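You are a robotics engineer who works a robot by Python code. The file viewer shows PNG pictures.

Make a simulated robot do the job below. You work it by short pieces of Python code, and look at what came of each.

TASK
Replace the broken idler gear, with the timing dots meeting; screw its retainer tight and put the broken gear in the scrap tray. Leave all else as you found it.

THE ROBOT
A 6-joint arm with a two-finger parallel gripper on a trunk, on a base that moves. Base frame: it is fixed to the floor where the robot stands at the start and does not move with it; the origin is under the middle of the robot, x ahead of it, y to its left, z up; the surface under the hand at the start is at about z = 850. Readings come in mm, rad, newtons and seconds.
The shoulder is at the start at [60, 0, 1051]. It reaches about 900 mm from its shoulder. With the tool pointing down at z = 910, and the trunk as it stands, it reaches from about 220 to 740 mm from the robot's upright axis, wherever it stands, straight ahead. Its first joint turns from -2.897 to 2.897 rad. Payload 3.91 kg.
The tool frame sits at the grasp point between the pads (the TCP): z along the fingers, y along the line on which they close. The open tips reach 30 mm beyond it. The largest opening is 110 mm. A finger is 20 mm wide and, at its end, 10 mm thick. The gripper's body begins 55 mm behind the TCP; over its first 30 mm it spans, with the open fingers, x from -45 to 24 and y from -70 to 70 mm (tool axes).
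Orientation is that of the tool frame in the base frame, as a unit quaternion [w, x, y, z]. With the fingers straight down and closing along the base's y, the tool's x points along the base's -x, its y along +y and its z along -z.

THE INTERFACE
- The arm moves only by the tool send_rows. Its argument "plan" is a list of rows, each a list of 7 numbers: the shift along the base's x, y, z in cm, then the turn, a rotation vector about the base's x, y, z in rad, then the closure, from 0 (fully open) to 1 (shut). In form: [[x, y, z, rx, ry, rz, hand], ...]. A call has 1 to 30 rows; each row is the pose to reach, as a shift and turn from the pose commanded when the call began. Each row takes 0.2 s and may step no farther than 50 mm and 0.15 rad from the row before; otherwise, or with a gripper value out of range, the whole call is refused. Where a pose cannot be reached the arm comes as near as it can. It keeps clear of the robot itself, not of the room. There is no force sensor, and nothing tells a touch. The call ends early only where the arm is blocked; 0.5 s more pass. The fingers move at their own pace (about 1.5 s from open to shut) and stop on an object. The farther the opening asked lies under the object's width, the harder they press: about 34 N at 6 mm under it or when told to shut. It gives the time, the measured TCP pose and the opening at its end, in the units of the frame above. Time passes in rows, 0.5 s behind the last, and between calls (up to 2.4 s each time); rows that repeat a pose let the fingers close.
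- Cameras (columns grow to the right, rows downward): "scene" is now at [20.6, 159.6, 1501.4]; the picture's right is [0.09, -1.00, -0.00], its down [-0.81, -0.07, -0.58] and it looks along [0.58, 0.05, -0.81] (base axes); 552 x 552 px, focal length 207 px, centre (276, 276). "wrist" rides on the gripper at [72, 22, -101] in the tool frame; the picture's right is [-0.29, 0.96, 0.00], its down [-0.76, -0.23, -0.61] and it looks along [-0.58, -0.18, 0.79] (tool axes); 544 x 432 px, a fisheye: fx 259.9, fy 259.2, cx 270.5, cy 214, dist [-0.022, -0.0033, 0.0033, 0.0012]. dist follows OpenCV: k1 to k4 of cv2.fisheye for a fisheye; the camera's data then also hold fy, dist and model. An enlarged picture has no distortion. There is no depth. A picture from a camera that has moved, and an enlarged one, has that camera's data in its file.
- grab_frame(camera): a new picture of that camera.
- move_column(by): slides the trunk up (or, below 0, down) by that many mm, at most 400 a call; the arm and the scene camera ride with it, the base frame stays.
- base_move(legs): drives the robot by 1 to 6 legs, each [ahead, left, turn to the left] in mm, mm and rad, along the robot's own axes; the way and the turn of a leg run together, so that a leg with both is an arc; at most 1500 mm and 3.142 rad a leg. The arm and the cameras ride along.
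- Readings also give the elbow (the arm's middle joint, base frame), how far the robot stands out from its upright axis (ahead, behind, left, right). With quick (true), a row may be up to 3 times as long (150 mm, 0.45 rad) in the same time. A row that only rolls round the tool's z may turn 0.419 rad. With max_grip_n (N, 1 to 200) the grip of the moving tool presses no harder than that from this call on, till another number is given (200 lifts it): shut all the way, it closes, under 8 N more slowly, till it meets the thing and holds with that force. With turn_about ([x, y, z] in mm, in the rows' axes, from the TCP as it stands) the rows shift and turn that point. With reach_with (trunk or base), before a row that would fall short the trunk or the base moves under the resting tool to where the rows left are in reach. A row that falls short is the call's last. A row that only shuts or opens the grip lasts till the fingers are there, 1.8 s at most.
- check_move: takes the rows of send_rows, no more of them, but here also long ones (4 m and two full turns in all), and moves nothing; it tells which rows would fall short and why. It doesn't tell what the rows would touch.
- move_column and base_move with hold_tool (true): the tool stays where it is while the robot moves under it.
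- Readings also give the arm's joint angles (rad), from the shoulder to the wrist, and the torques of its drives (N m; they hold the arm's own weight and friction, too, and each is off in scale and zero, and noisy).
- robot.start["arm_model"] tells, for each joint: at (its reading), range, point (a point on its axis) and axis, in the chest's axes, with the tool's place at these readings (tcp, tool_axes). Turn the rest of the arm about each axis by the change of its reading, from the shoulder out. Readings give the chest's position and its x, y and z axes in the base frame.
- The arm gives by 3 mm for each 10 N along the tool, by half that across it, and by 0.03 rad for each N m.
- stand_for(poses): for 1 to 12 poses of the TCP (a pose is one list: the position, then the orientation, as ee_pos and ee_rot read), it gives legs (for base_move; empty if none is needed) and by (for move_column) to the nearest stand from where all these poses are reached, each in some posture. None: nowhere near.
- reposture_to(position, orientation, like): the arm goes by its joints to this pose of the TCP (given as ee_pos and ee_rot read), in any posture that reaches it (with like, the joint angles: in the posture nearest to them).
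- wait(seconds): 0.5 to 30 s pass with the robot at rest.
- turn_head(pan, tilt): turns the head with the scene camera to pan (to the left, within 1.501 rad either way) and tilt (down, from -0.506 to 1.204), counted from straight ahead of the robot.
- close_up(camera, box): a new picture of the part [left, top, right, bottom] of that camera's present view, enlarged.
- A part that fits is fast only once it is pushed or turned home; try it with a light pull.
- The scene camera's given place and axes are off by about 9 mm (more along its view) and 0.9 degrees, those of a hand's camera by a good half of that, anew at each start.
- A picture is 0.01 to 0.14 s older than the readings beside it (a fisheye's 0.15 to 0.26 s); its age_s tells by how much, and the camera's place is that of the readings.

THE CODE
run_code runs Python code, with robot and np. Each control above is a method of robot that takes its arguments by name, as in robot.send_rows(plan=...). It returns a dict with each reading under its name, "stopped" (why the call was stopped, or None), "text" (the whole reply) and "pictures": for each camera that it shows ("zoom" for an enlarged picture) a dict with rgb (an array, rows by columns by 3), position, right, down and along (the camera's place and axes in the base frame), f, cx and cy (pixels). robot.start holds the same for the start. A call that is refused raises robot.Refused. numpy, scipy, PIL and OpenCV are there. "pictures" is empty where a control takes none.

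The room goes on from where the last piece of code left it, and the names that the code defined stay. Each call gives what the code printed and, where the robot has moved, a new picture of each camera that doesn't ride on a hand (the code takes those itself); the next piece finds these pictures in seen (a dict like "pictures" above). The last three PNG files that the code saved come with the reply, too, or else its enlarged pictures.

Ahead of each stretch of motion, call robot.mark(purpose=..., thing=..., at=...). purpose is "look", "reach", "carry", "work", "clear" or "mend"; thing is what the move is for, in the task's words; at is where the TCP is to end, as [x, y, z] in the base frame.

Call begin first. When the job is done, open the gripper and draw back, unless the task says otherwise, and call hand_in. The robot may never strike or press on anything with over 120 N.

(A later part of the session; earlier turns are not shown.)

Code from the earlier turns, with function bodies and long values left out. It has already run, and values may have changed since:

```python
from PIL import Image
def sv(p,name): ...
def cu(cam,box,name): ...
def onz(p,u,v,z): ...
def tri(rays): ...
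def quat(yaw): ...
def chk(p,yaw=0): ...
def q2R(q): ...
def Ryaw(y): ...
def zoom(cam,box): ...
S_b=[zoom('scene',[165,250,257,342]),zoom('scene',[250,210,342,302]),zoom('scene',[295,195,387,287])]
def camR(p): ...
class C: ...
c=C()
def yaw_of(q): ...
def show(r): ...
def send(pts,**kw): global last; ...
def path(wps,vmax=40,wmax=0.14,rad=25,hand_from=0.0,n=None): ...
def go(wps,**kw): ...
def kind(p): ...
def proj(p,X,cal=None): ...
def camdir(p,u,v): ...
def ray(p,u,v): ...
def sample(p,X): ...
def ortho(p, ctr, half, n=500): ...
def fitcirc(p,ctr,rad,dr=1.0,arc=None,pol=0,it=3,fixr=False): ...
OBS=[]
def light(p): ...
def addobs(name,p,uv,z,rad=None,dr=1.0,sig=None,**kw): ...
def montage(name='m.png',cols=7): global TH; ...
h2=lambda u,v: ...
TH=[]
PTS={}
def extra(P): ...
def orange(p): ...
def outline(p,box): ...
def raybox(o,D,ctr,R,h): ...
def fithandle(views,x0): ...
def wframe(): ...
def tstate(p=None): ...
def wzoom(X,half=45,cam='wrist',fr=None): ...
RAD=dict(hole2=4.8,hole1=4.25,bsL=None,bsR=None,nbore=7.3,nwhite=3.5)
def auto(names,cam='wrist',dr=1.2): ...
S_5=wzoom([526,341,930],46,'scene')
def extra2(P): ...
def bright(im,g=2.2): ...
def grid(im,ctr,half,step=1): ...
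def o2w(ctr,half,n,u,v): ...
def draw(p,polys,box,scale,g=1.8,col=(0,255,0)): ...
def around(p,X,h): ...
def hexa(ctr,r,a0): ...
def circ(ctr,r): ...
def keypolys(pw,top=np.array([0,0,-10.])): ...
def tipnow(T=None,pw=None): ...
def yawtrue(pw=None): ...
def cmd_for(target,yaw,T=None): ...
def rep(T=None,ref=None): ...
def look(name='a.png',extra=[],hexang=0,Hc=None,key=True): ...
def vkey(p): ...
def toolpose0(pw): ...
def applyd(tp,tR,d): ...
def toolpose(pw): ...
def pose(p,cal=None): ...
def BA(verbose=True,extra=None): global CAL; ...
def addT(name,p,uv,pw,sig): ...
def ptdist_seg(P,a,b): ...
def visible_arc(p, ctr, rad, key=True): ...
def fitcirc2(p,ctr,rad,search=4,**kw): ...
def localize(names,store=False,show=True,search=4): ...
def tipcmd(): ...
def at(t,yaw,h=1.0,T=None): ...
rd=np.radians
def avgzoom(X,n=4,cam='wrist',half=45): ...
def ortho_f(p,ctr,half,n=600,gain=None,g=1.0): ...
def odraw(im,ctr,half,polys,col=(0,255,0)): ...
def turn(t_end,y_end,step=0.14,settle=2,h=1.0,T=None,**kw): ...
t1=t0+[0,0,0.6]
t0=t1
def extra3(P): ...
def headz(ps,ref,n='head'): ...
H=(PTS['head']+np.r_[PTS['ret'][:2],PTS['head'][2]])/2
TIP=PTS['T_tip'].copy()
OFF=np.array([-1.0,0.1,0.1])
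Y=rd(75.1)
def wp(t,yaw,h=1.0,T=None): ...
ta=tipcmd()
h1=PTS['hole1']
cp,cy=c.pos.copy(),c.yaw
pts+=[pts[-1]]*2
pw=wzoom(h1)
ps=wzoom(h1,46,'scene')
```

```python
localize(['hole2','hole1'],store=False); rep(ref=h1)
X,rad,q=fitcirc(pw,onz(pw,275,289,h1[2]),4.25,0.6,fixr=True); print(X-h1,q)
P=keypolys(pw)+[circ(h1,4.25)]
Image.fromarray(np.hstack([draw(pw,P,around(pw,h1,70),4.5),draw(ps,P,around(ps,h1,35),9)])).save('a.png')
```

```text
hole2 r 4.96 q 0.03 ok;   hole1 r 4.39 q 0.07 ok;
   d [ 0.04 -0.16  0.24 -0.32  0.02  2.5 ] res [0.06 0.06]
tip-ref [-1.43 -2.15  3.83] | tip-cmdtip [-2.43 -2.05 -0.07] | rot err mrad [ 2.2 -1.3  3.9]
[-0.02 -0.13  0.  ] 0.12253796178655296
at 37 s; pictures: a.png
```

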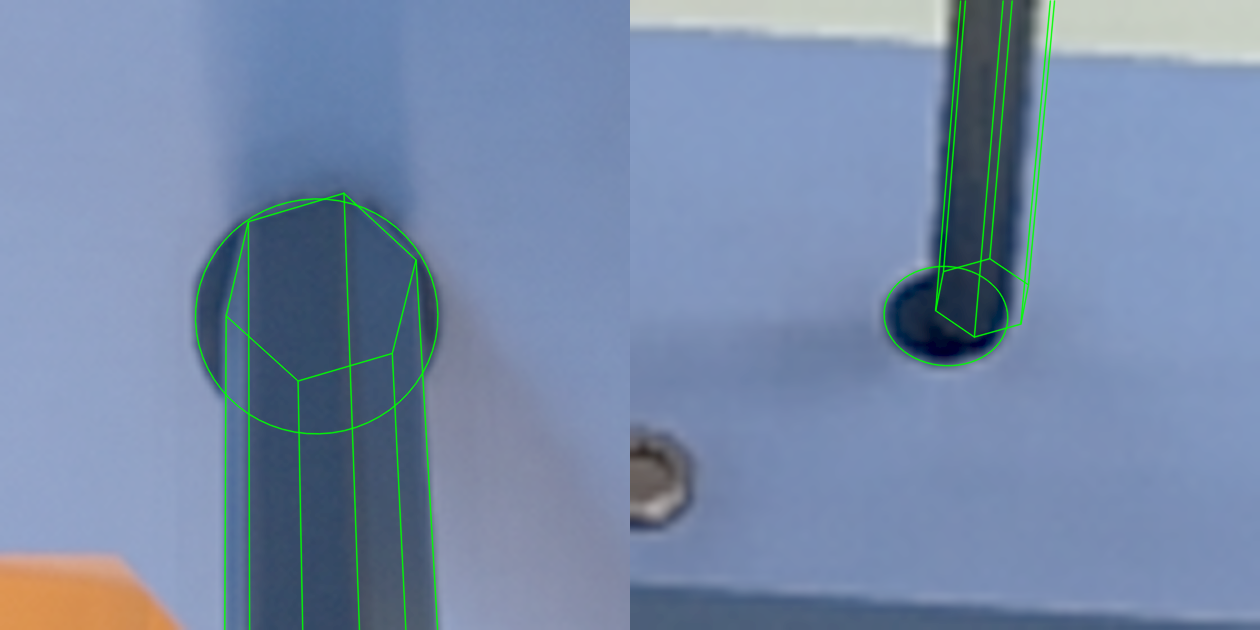

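```python
t=tipcmd()+[1.3,1.8,0]
r=send([at(t+[0,0,-1],Y),at(t+[0,0,-2],Y),at(t+[0,0,-5],Y),at(t+[0,0,-8],Y),at(t+[0,0,-8],Y)])
localize(['hole2']); tt=rep(ref=h1)
pw=wzoom(h1); ps=wzoom(h1,46,'scene'); P=keypolys(pw)+[circ(h1,4.25)]
Image.fromarray(np.hstack([draw(pw,P,around(pw,h1,70),4.5),draw(ps,P,around(ps,h1,35),9)])).save('a.png')
if r['ee_pos'][2]-c.pos[2]<1.6 and r['joint torques'][1]<-18:
    p=c.pos.copy(); p[2]=958.2
    r=go([(p,Y,1.0)],vmax=12)
    rep(ref=h1)
```

```text
t 38.7 pos [592.0, 40.0, 982.7] err [-1.6  0.6 -0.2] roterr [-0.01, 0.003, 0.002] yaw_cmd 75.1 w 17.3 stop None
   q [-0.342, 0.565, 0.0, 1.499, -0.009, 1.079, -1.114] tau [-3.17, -20.13, -0.3, -7.94, 0.51, -0.3, 0.09]
   hole2 r 4.95 q 0.05 ok;
   d [ 0.76  0.11  0.04  0.02 -0.29  0.17] res [0.]
tip-ref [ 0.35  0.37 -4.05] | tip-cmdtip [-1.95 -1.33  0.05] | rot err mrad [-7.1  2.8  2.5]
t 39.8 pos [591.1, 39.8, 962.9] err [-2.5  0.4  4.7] roterr [-0.003, -0.002, 0.005] yaw_cmd 75.1 w 17.3 stop None
   q [-0.34, 0.595, 0.0, 1.525, -0.005, 1.019, -1.117] tau [-2.03, -16.53, -0.31, -5.96, 0.41, -0.48, -0.07]
tip-ref [ -0.09   0.71 -25.46] | tip-cmdtip [-2.39 -0.99  3.36] | rot err mrad [-4.9  0.8  4.3]
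at 40 s; pictures: scene, a.png
```

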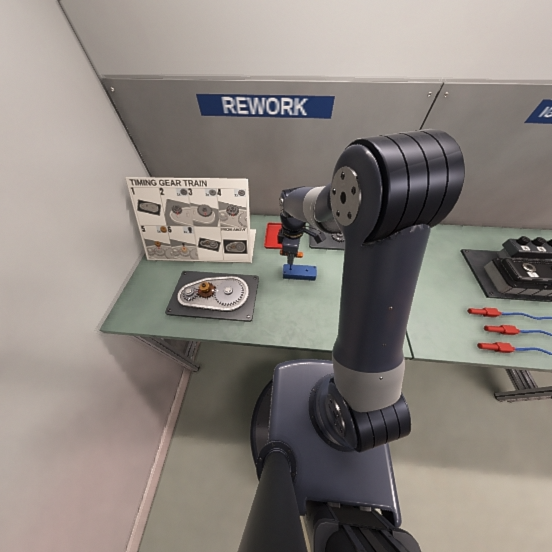

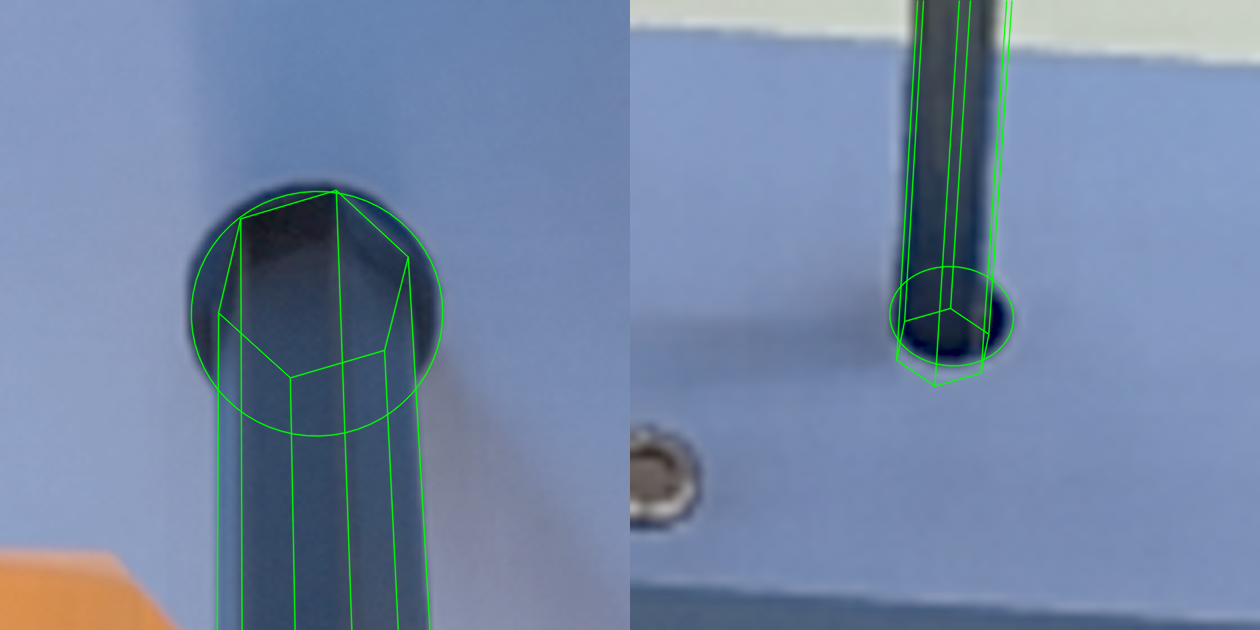

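```python
robot.mark(purpose='clear',thing='hex key',at=[592,38,1020])
p=c.pos+[-0.3,-1.0,1.0]
r=send([(p,Y,1.0),(p,Y,0.72)])
print(c.pos)
ps=wzoom(h1+[0,0,40],46,'scene'); pw=zoom('wrist',[200,130,360,290])
Image.fromarray(np.hstack([ps['rgb'][:544],pw['rgb']])).save('a.png')
```

```text
t 40.7 pos [591.1, 39.9, 960.4] err [-2.2  1.5  1.2] roterr [-0.006, 0.001, 0.005] yaw_cmd 75.1 w 31.2 stop None
   q [-0.339, 0.599, 0.0, 1.527, -0.005, 1.018, -1.119] tau [-0.82, -20.68, -0.67, -6.33, 0.07, -0.01, -0.04]
[593.35  38.36 959.2 ]
at 41 s; pictures: scene, a.png
```

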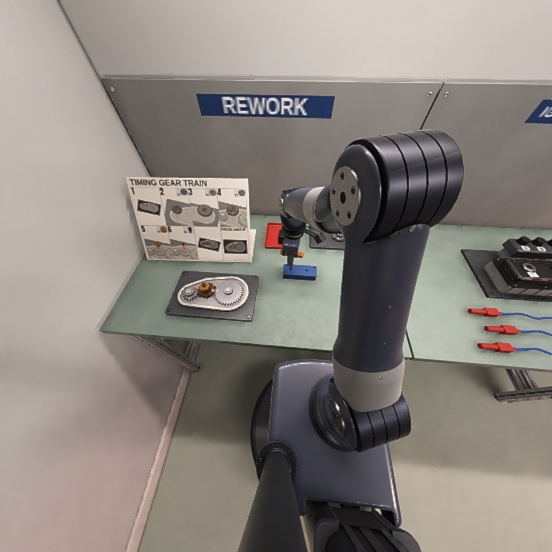

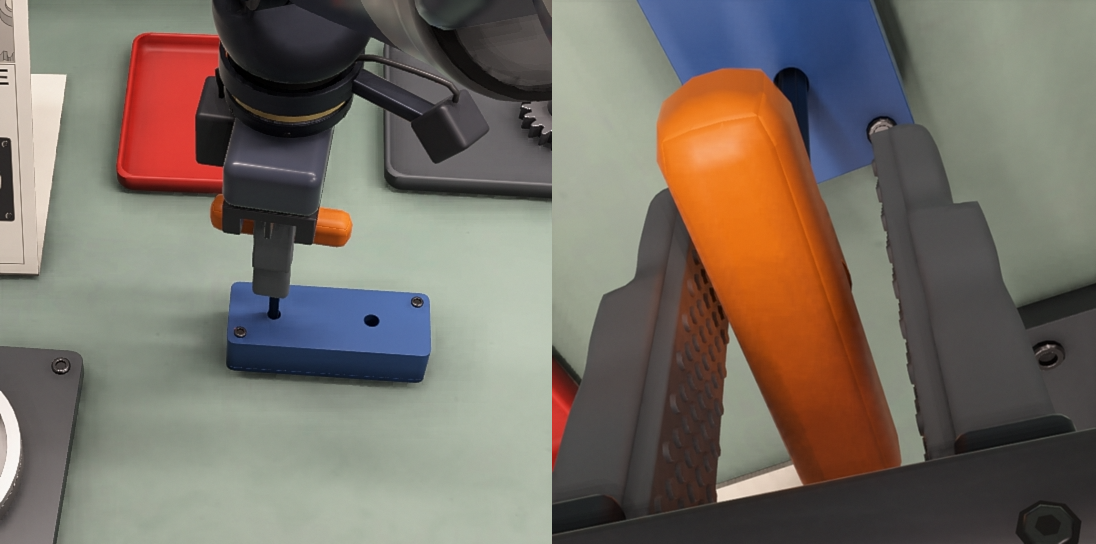

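```python
robot.mark(purpose='reach',thing='retainer screw',at=[519,337,941])
Z3=np.zeros(3); FT=np.array([0,0,26.])   # grasp point near the fingertips
def multi(segs,settle=2,**kw):
    """chain of path() segments, sent in as few calls as possible"""
    cp,cy,ch=c.pos.copy(),c.yaw,c.hand; pts=[]
    for s in segs:
        q=s() if callable(s) else s
        pts+=q; c.pos,c.yaw,c.hand=np.array(q[-1][0],float),q[-1][1],q[-1][2]
    c.pos,c.yaw,c.hand=cp,cy,ch
    pts+=[pts[-1]]*settle
    print('rows',len(pts))
    for i in range(0,len(pts),30):
        r=send(pts[i:i+30],**kw)
        if r['stopped']: break
    return r
Y2=rd(-122); OFF=np.array([-1.3,0.0,0.1])
p=c.pos.copy()
r=multi([lambda:path([([p[0],p[1],1022],Y,0.72),([H[0]-OFF[0],H[1]-OFF[1],975],Y2+0.1,0.75),([H[0]-OFF[0],H[1]-OFF[1],941],Y2,0.75)],rad=10,wmax=.148,n=31)],settle=2)
```

```text
rows 33
t 47.4 pos [518.9, 337.5, 949.2] err [-1.5  0.2 -1.9] roterr [0.001, -0.002, 0.001] yaw_cmd -120.3 w 27.4 stop None
   q [-0.953, 0.801, 0.0, 1.208, 0.0, 1.129, 2.904] tau [-1.1, -24.33, -0.42, -7.04, 0.11, 0.0, -0.04]
t 48.0 pos [518.2, 338.5, 940.2] err [-2.2  1.2 -0.8] roterr [0.0, 0.0, 0.003] yaw_cmd -122.0 w 27.4 stop None
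   q [-0.951, 0.815, 0.0, 1.215, 0.002, 1.112, 2.934] tau [-1.17, -25.58, -0.53, -6.9, 0.08, 0.0, -0.01]
at 48 s; pictures: scene
```

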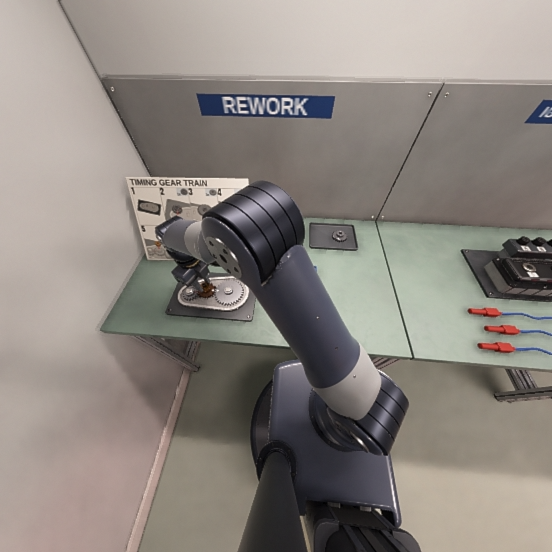

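```python
RAD['ret']=15.8
fr=localize(['ored','pred','ret'],store=False); rep(FT)
pw=wzoom(H); ps=wzoom(H,46,'scene')
Hn=H+[0,0,0.85]
def fingers(pw,w):
    tp,tR=toolpose(pw); return [tp+np.array([[10,s*w/2,10],[10,s*w/2,30],[-10,s*w/2,30],[-10,s*w/2,10]])@tR.T for s in(-1,1)]
P=[circ(Hn,6.4),circ(PTS['ret'],15.9)]+fingers(pw,27.4+1.6)
Image.fromarray(np.hstack([draw(pw,P,(22,22,522,522),1.5)[:750,:750],draw(ps,P,around(ps,H,75),5)])).save('a.png')
Image.fromarray(odraw(ortho_f(pw,Hn,8,700,1.5,1.4),Hn,8,[circ(Hn,6.4)])).save('b.png')
```

```text
ored r 3.21 q 0.00 ok;   pred r 2.52 q 0.00 ok;   ret r 15.81 q 0.06 ok;
   d [ 0.7   0.41 -1.12  0.1   1.25  1.55] res [0.07 0.04 0.13]
tip-ref [-0.59  1.03 -1.89] | tip-cmdtip [-1.89  1.03 -0.86] | rot err mrad [-1.2  3.1  1.9]
at 48 s; pictures: a.png, b.png
```

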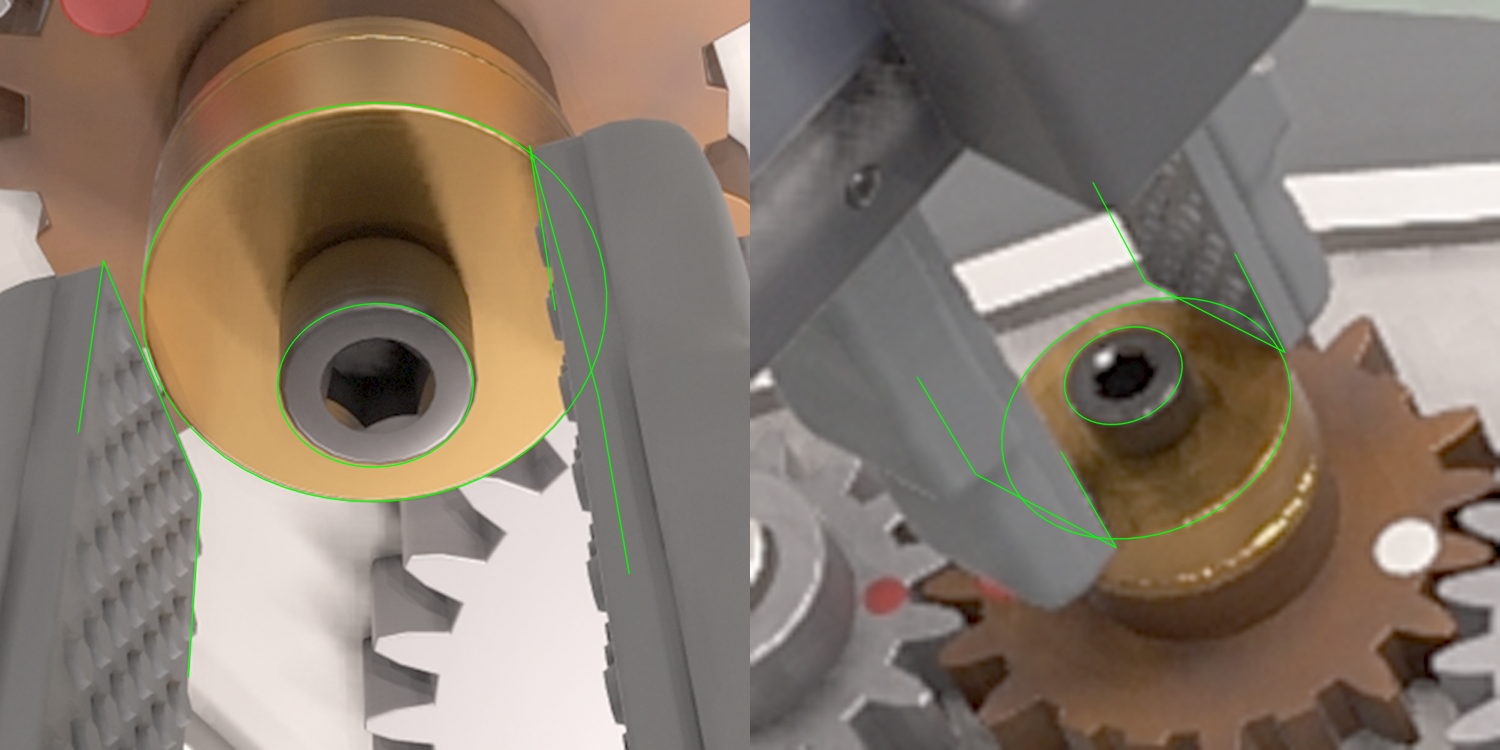

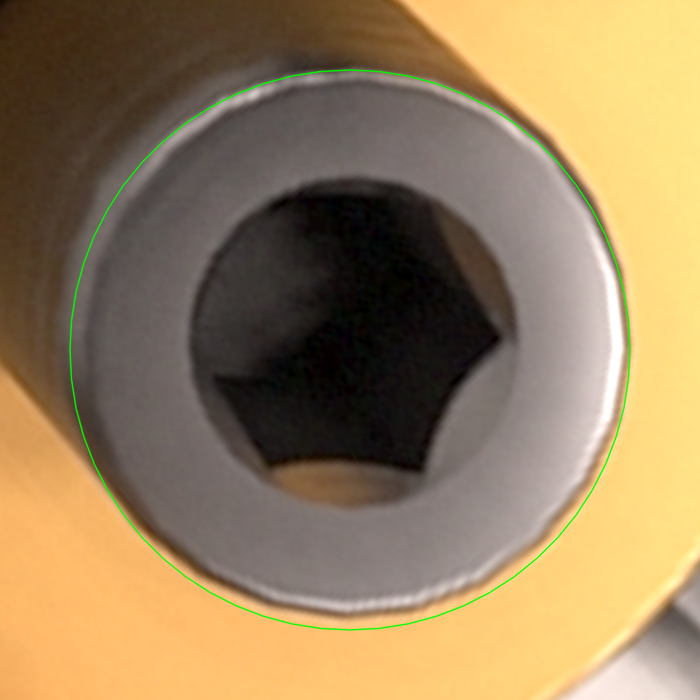

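```python
p=c.pos+[0.55,-0.85,0.3]
r=send([(p,Y2,0.8),(p,Y2,0.84),(p,Y2,1.0),(p,Y2,1.0)])
fr=localize(['ored','pred','ret'],store=False); rep(FT)
pw=wzoom(H); ps=wzoom(H,46,'scene')
P=[circ(Hn,6.4),circ(PTS['ret'],15.9)]+fingers(pw,r['grip_width']+1.6)
Image.fromarray(np.hstack([draw(pw,P,(22,22,522,522),1.5)[:750,:750],draw(ps,P,around(ps,H,75),5)])).save('a.png')
```

```text
t 49.3 pos [520.7, 337.5, 940.0] err [-0.2  1.1 -1.3] roterr [-0.001, 0.002, 0.001] yaw_cmd -122.0 w 12.2 stop None
   q [-0.949, 0.817, 0.0, 1.211, 0.002, 1.115, 2.932] tau [-1.76, -25.47, -0.47, -6.38, 0.16, 0.3, -0.01]
   ored r 3.21 q 0.02 ok;   pred r 2.50 q 0.02 ok;   ret r 16.03 q 0.14 REJ;
   d [-0.19  0.79 -0.27  0.17  0.04  0.1 ] res [0.06 0.05]
tip-ref [ 0.15  0.5  -1.8 ] | tip-cmdtip [-1.7   1.35 -1.07] | rot err mrad [-2.6  1.2  0.9]
at 49 s; pictures: scene, a.png
```

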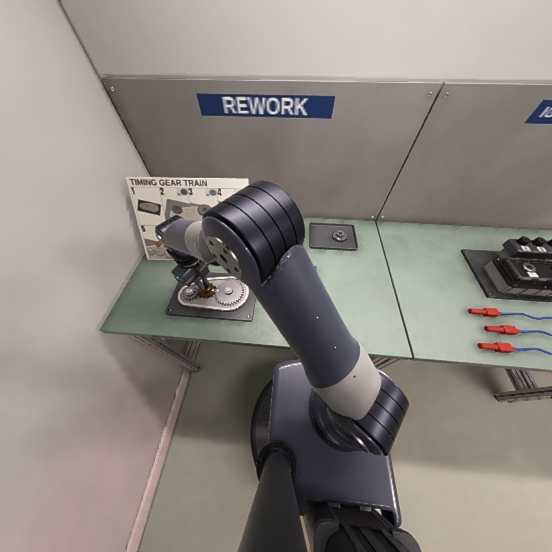

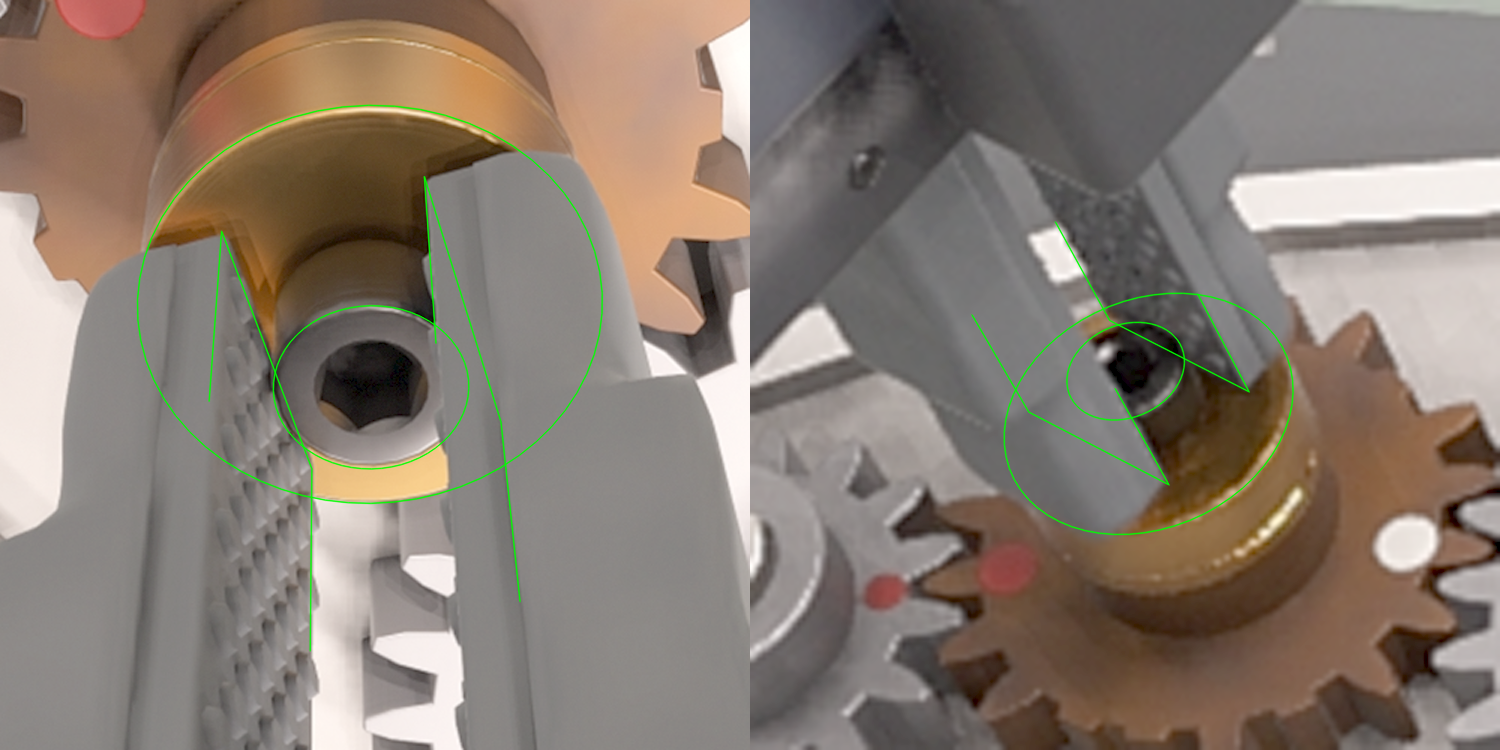

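```python
robot.mark(purpose='work',thing='retainer screw: spin out by the fingers',at=[519,337,942])
YA,YB=rd(-122),rd(214)
def rolls(p0,p1,ya,yb,h,n=15):
    return [(np.array(p0)+(np.array(p1)-p0)*(i+1)/n,ya+(yb-ya)*(i+1)/n,h) for i in range(n)]
p0=c.pos+[-0.1,-0.35,0.3]
pts=[(p0,YA+0.1,1.0)]+rolls(p0,p0+[0,0,1.2],YA+0.1,YB,1.0)
pts+=[pts[-1]]*2
try:
    r=send(pts)
except robot.Refused as e:
    print('refused',e)
def status(Hs=None,w=None):
    fr=localize(['pred','bwhite','ored','owhite'],show=False); rep(FT)
    pw=wzoom(H); ps=wzoom(H,46,'scene')
    return pw,ps
pw,ps=status()
P=[circ(Hn,6.4),circ(PTS['ret'],15.9)]
Image.fromarray(np.hstack([draw(pw,P,(22,22,522,522),1.5)[:750,:750],draw(ps,P,around(ps,H,75),5)])).save('a.png')
```

```text
t 52.9 pos [520.4, 338.1, 942.5] err [-0.4  2.  -0.3] roterr [-0.0, -0.006, 0.003] yaw_cmd 214.0 w 12.2 stop None
   q [-0.951, 0.812, 0.0, 1.215, -0.005, 1.112, -2.93] tau [-3.17, -27.57, -0.49, -7.08, 0.42, 0.64, 0.05]
tip-ref [ 0.61  0.48 -0.04] | tip-cmdtip [-1.14  1.68 -0.81] | rot err mrad [-5.4 -5.2 -6.7]
at 53 s; pictures: scene, a.png
```

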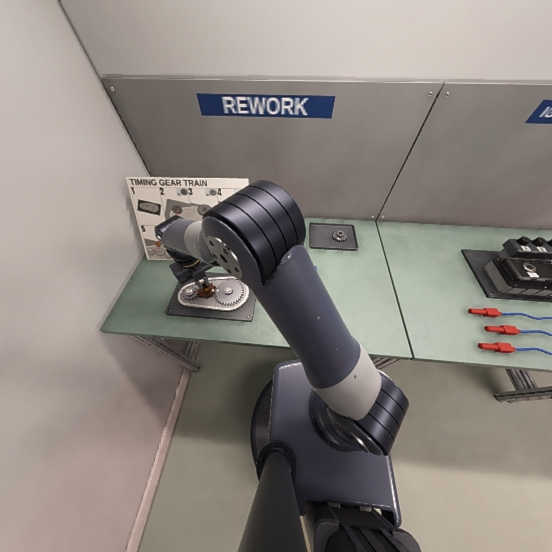

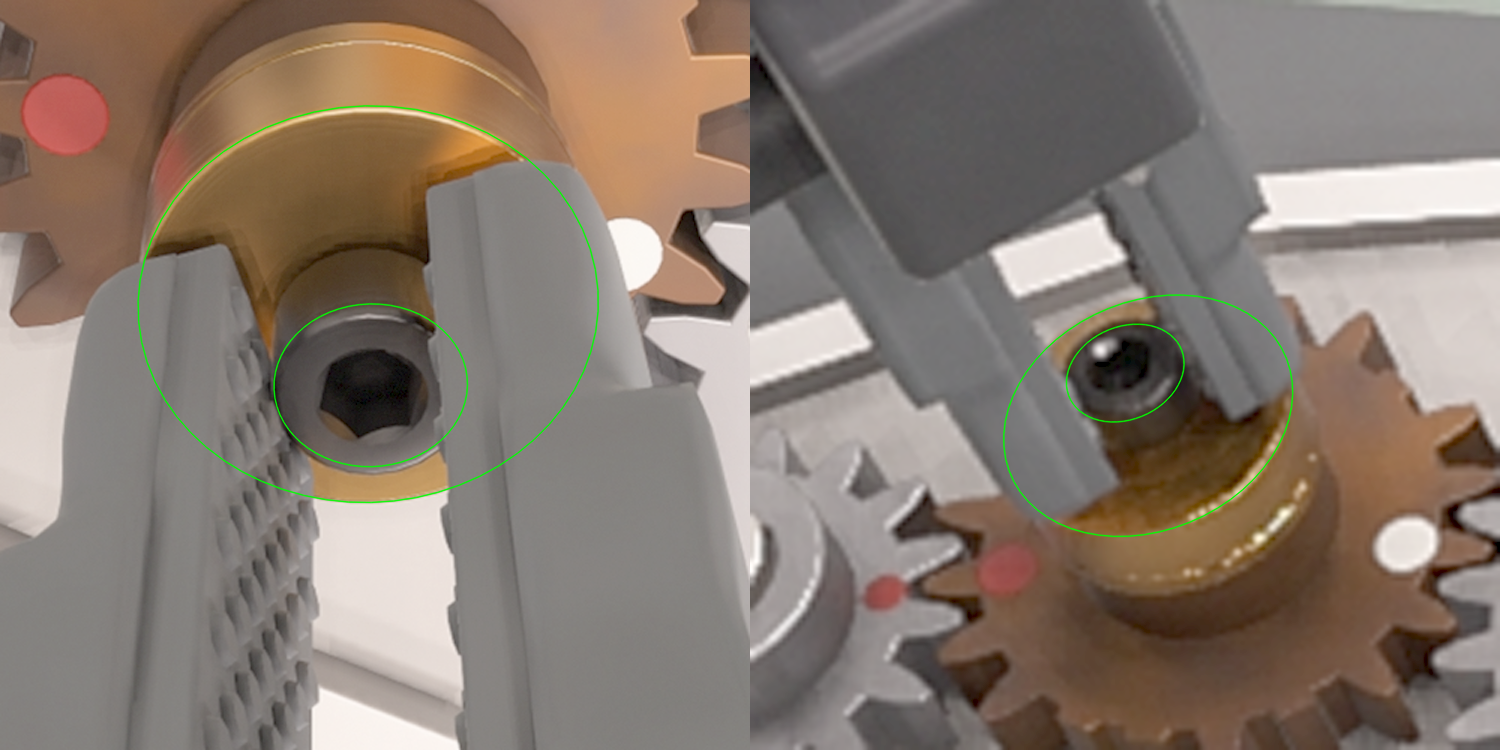

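```python
NST=1
def measure_head(ps,zg):
    # apparent shift along the scene camera's line of sight gives the height
    G=np.r_[H[:2],zg]; X,rad,q=fitcirc2(ps,G,6.4,1.5,fixr=True,arc=(-70,130))
    o,_=pose(ps); d=X-o; u=d[:2]/np.linalg.norm(d[:2])
    return zg+((X-G)[:2]@u)*(-d[2])/np.linalg.norm(d[:2]),q
def unstroke(base):
    global NST
    pts=[(c.pos,YB,0.82)]+rolls(c.pos,base,YB,YA,0.82)+[(base,YA,1.0)]
    send(pts)
    pts=rolls(base,base+[0,0,2.4],YA,YB,1.0); pts+=[pts[-1]]*2
    r=send(pts); NST+=1
    pw,ps=status()
    zg=916.03+0.85+1.17*NST
    print('expected head z %.2f'%zg,'scene',measure_head(ps,zg))
    Hs=np.r_[H[:2],zg]; P=[circ(Hs,6.4),circ(PTS['ret'],15.9)]
    Image.fromarray(np.hstack([draw(pw,P,(22,22,522,522),1.5)[:750,:750],draw(ps,P,around(ps,H,75),5)])).save('a.png')
print(measure_head(ps,918))
base=c.pos+[0.6,0.2,-0.8]
unstroke(base)
```

```text
(np.float64(918.0466440812781), np.float64(0.08858269165911459))
t 57.8 pos [520.5, 338.4, 942.7] err [-0.9  2.1  0.7] roterr [-0.003, -0.002, -0.002] yaw_cmd -122.0 w 11.5 stop None
   q [-0.951, 0.813, 0.0, 1.211, -0.005, 1.115, 2.939] tau [1.2, -25.69, -0.58, -6.13, -0.34, 0.41, -0.04]
t 61.3 pos [521.3, 338.0, 943.1] err [-0.1  1.7 -1.3] roterr [0.006, 0.002, -0.001] yaw_cmd 214.0 w 11.5 stop None
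   q [-0.946, 0.81, 0.0, 1.213, 0.007, 1.115, -2.937] tau [0.81, -26.89, -0.49, -6.53, -0.49, 0.6, -0.03]
tip-ref [0.7  0.51 1.35] | tip-cmdtip [-1.65  1.51 -1.02] | rot err mrad [  1.8   2.1 -21.3]
expected head z 919.22 scene (np.float64(919.0765134386847), np.float64(0.07719167094939117))
at 61 s; pictures: scene, a.png
```

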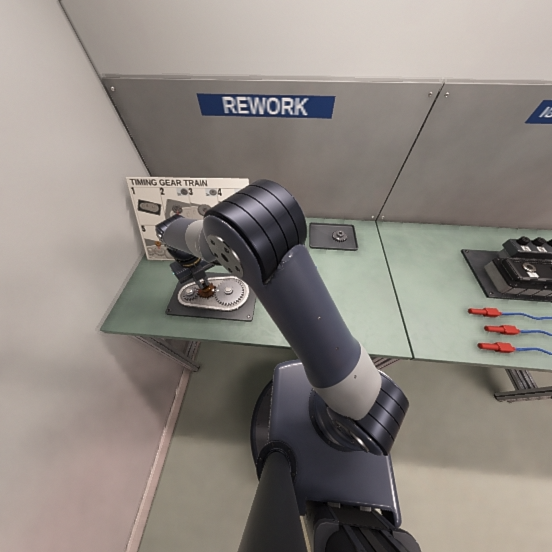

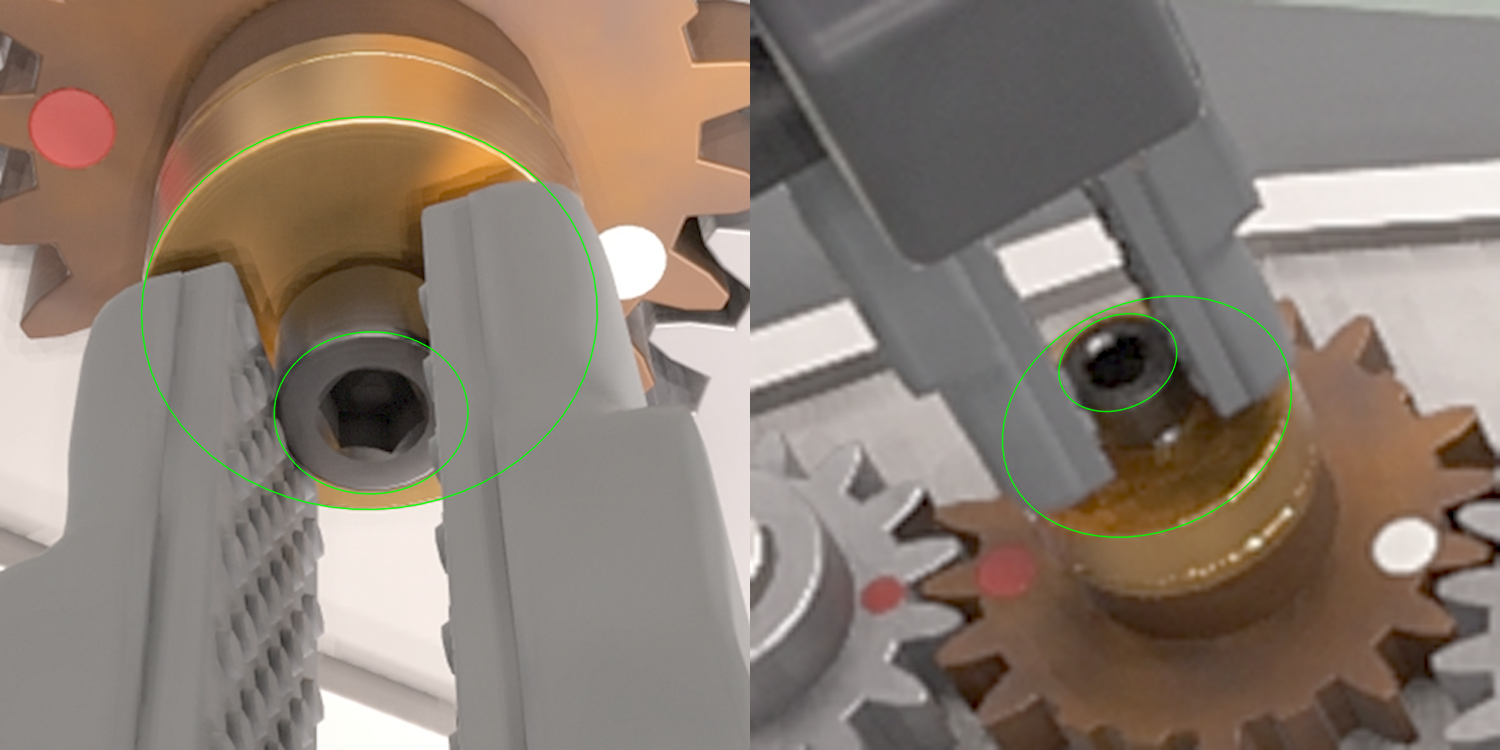

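```python
base=base+[0.17,0.4,1.0]
unstroke(base)
```

```text
t 65.7 pos [520.8, 337.6, 943.0] err [-0.8  0.9  0. ] roterr [-0.003, 0.005, 0.001] yaw_cmd -122.0 w 12.1 stop None
   q [-0.948, 0.813, 0.0, 1.208, 0.003, 1.126, 2.93] tau [0.57, -25.44, -0.2, -7.43, -0.39, -0.09, 0.05]
t 69.2 pos [519.4, 337.1, 945.6] err [-2.2  0.4  0.2] roterr [0.001, 0.004, 0.001] yaw_cmd 214.0 w 12.0 stop None
   q [-0.946, 0.81, 0.0, 1.21, 0.005, 1.124, -2.939] tau [2.01, -25.72, -0.5, -8.01, -0.8, -0.11, 0.07]
tip-ref [0.1  0.   2.37] | tip-cmdtip [-2.42  0.6  -1.  ] | rot err mrad [ -3.1   4.3 -11.9]
expected head z 920.39 scene (np.float64(920.4426983974545), np.float64(0.07448317609399835))
at 69 s; pictures: scene, a.png
```

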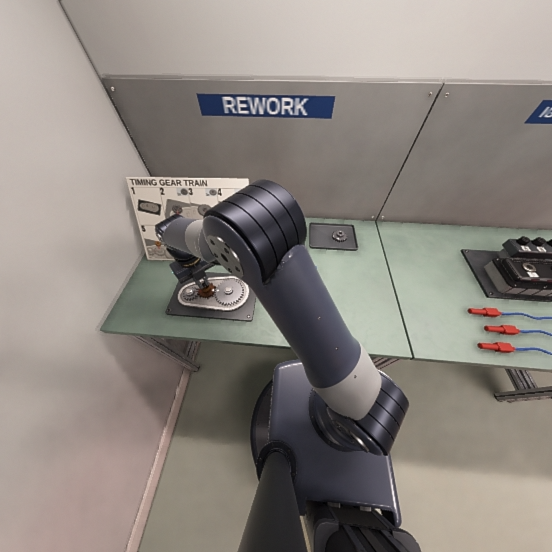

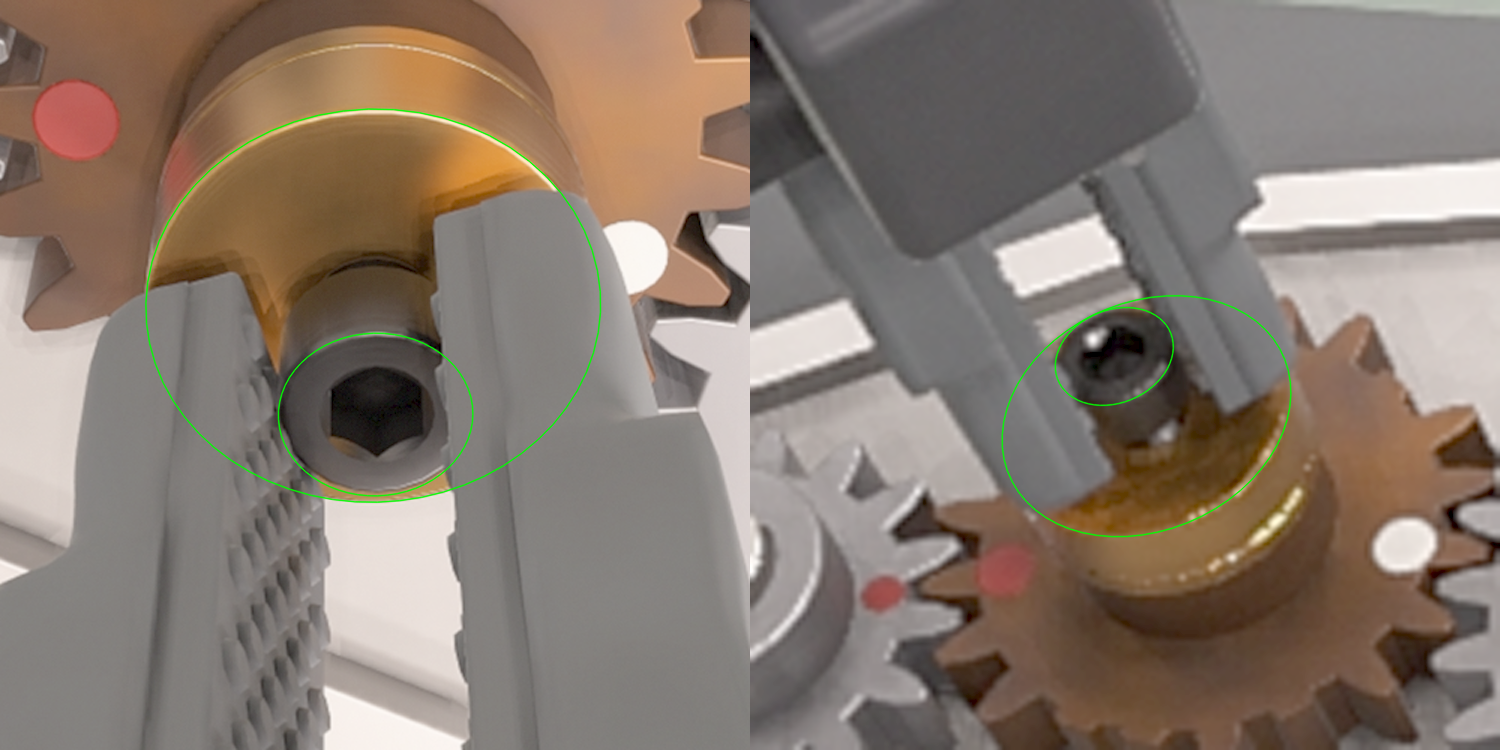

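```python
base=base+[-0.3,0.25,1.3]
unstroke(base)
```

```text
t 73.6 pos [519.6, 337.9, 943.4] err [-1.7  1.  -0.9] roterr [-0.003, 0.005, 0.003] yaw_cmd -122.0 w 12.0 stop None
   q [-0.948, 0.813, 0.0, 1.206, 0.002, 1.126, 2.929] tau [0.37, -25.84, -0.77, -6.78, -0.21, 0.2, -0.06]
t 77.2 pos [519.7, 338.5, 947.8] err [-1.6  1.6  1.1] roterr [-0.004, 0.001, 0.001] yaw_cmd 214.0 w 11.9 stop None
   q [-0.949, 0.808, 0.0, 1.206, -0.002, 1.131, -2.934] tau [-0.68, -25.72, -0.68, -6.49, 0.07, 0.05, 0.13]
tip-ref [ 1.21 -0.43  4.6 ] | tip-cmdtip [-1.01 -0.08 -0.07] | rot err mrad [-5.4  1.2  1.5]
expected head z 921.56 scene (np.float64(923.5726994846715), np.float64(0.06561699277352018))
at 77 s; pictures: scene, a.png
```

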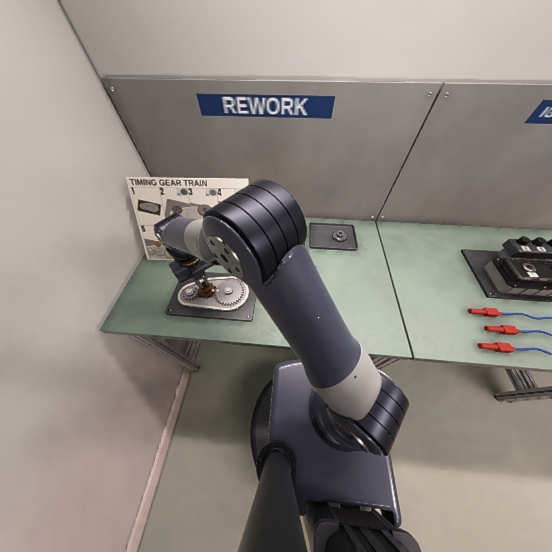

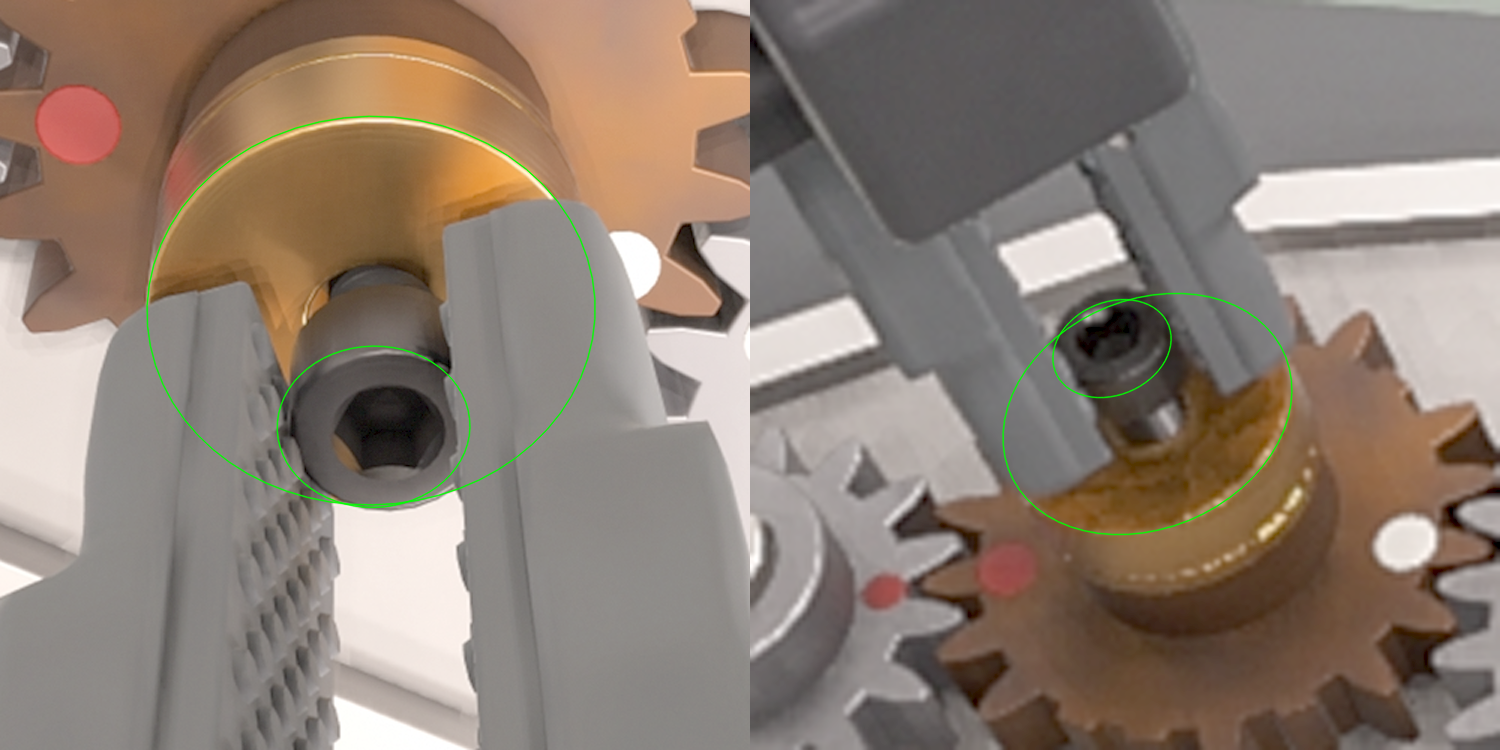

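```python
robot.mark(purpose='reach',thing='retainer (screw left in it)',at=[519,337,929])
p=c.pos+[-0.5,0.2,-0.8]
g=np.array([p[0]-0.3,p[1]+0.1,929.0])
r=multi([[(p,YB,1.0),(p,YB,0.6)],lambda:path([(g,YB,0.6)],vmax=8)])
pw,ps=status()
P=[circ(np.r_[H[:2],921],6.4),circ(PTS['ret'],15.9)]+fingers(pw,r['grip_width']+1.6)
pw2=wzoom(H,70)
Image.fromarray(np.hstack([draw(pw2,P,(22,22,522,522),1.5)[:750,:750],draw(ps,P,around(ps,H,75),5)])).save('a.png')
```

```text
rows 9
t 79.5 pos [521.0, 336.4, 930.1] err [ 0.5 -0.8  1.1] roterr [0.003, 0.003, 0.001] yaw_cmd 214.0 w 43.7 stop None
   q [-0.946, 0.829, 0.0, 1.227, 0.003, 1.084, -2.939] tau [-1.43, -25.45, -0.41, -6.84, 0.04, 0.06, 0.03]
tip-ref [  0.33  -0.94 -12.4 ] | tip-cmdtip [-1.09 -0.89  0.63] | rot err mrad [2.2 1.3 2.1]
at 80 s; pictures: scene, a.png
```

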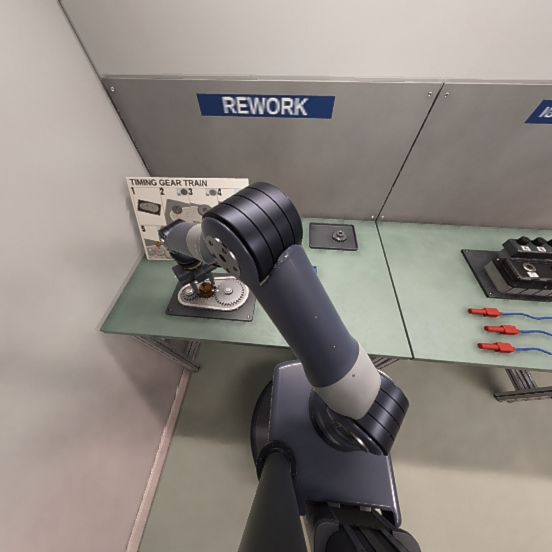

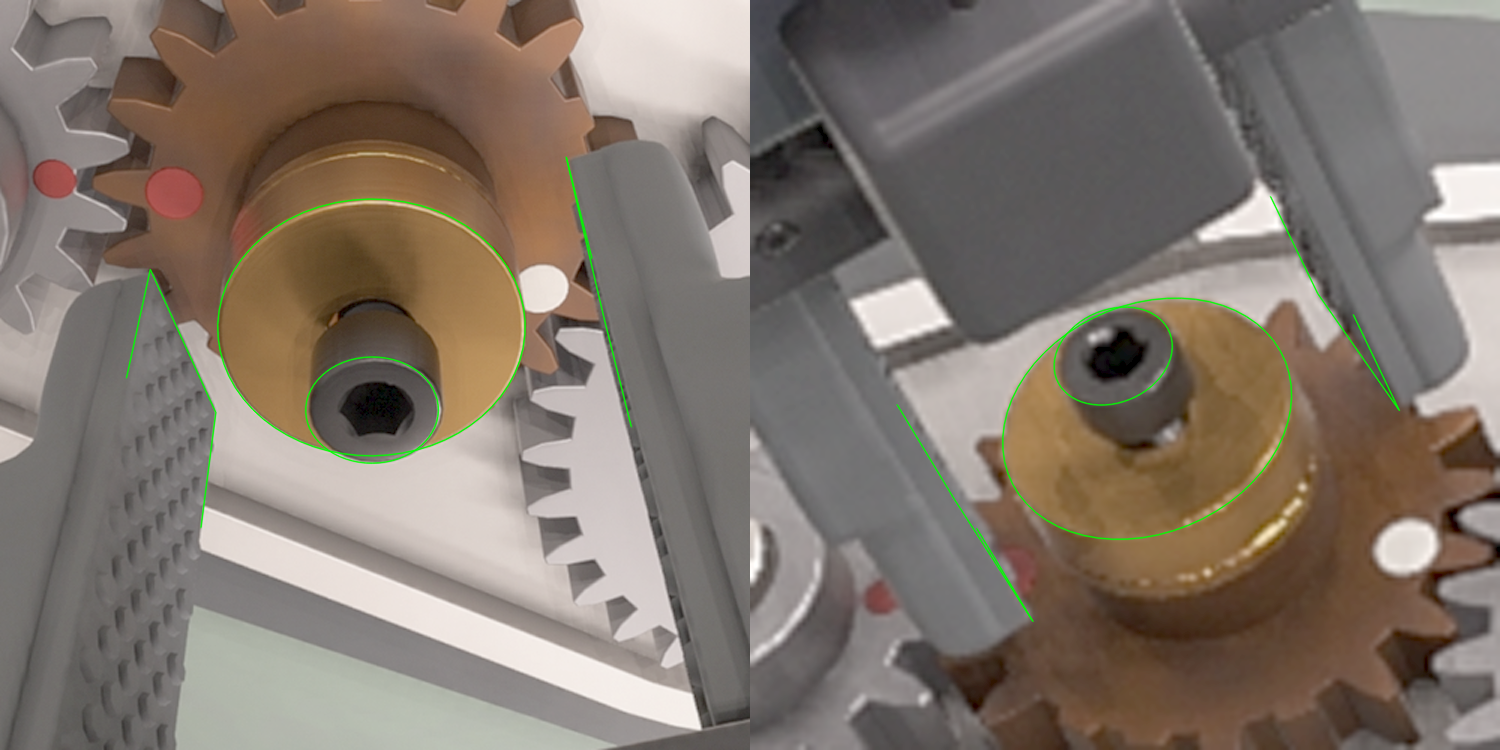

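```python
def z_at_radius(p,uv,rad,ctr):
    o,d=ray(p,*uv); oc=o[:2]-ctr[:2]; A=d[:2]@d[:2]; B=2*oc@d[:2]; Cc=oc@oc-rad**2
    t=(-B-np.sqrt(B*B-4*A*Cc))/(2*A); return o[2]+t*d[2]
for v,rr in ((200,15.9),(152,16),(140,16),(102,15),(102,15.5)): print(v,rr,z_at_radius(pw2,(22+372/1.5,22+v/1.5),rr,H))
p=c.pos+[-0.2,0.6,-0.6]
r=send([(p,YB,0.66),(p,YB,1.0),(p,YB,1.0)])
pw,ps=status(); pwR=wzoom(H,70); P_ret_cmd=c.pos.copy()
RET_T=toolpose(pwR)[1].T@(PTS['ret']-toolpose(pwR)[0]); print('retainer top in tool',RET_T)
robot.mark(purpose='carry',thing='retainer with its screw, to the bench',at=[480,110,882])
r=send([(p+[0,0,3],YB,1),(p+[0,0,7],YB,1),(p+[0,0,13],YB,1),(p+[0,0,18],YB,1),(p+[0,0,18],YB,1),(p+[0,0,18],YB,1)])
ps=wzoom(H,46,'scene'); pw2=wzoom(H+[0,0,8],70)
Image.fromarray(np.hstack([draw(pw2,[],(22,22,522,522),1.5)[:750,:750],draw(ps,[],around(ps,H,75),5)])).save('a.png')
```

```text
200 15.9 908.0653510422717
152 16 898.0753959201519
140 16 895.3434653204681
102 15 883.9491651638951
102 15.5 885.0409358828431
t 80.7 pos [519.5, 337.2, 930.6] err [-0.8 -0.6  2.2] roterr [-0.001, 0.002, 0.001] yaw_cmd 214.0 w 30.8 stop None
   q [-0.949, 0.831, 0.0, 1.225, 0.003, 1.086, -2.936] tau [-1.14, -25.57, -0.56, -7.2, 0.11, 0.07, 0.06]
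tip-ref [ -0.48  -0.18 -12.9 ] | tip-cmdtip [-1.7  -0.73  0.73] | rot err mrad [0.5 1.9 1.3]
retainer top in tool [ 0.58  0.17 21.07]
t 82.0 pos [520.0, 337.6, 946.0] err [-0.3 -0.2 -0.4] roterr [-0.001, 0.002, 0.001] yaw_cmd 214.0 w 30.8 stop None
   q [-0.948, 0.808, 0.0, 1.206, 0.003, 1.126, -2.937] tau [-1.59, -26.27, -0.52, -7.05, 0.05, 0.02, 0.11]
at 82 s; pictures: scene, a.png
```

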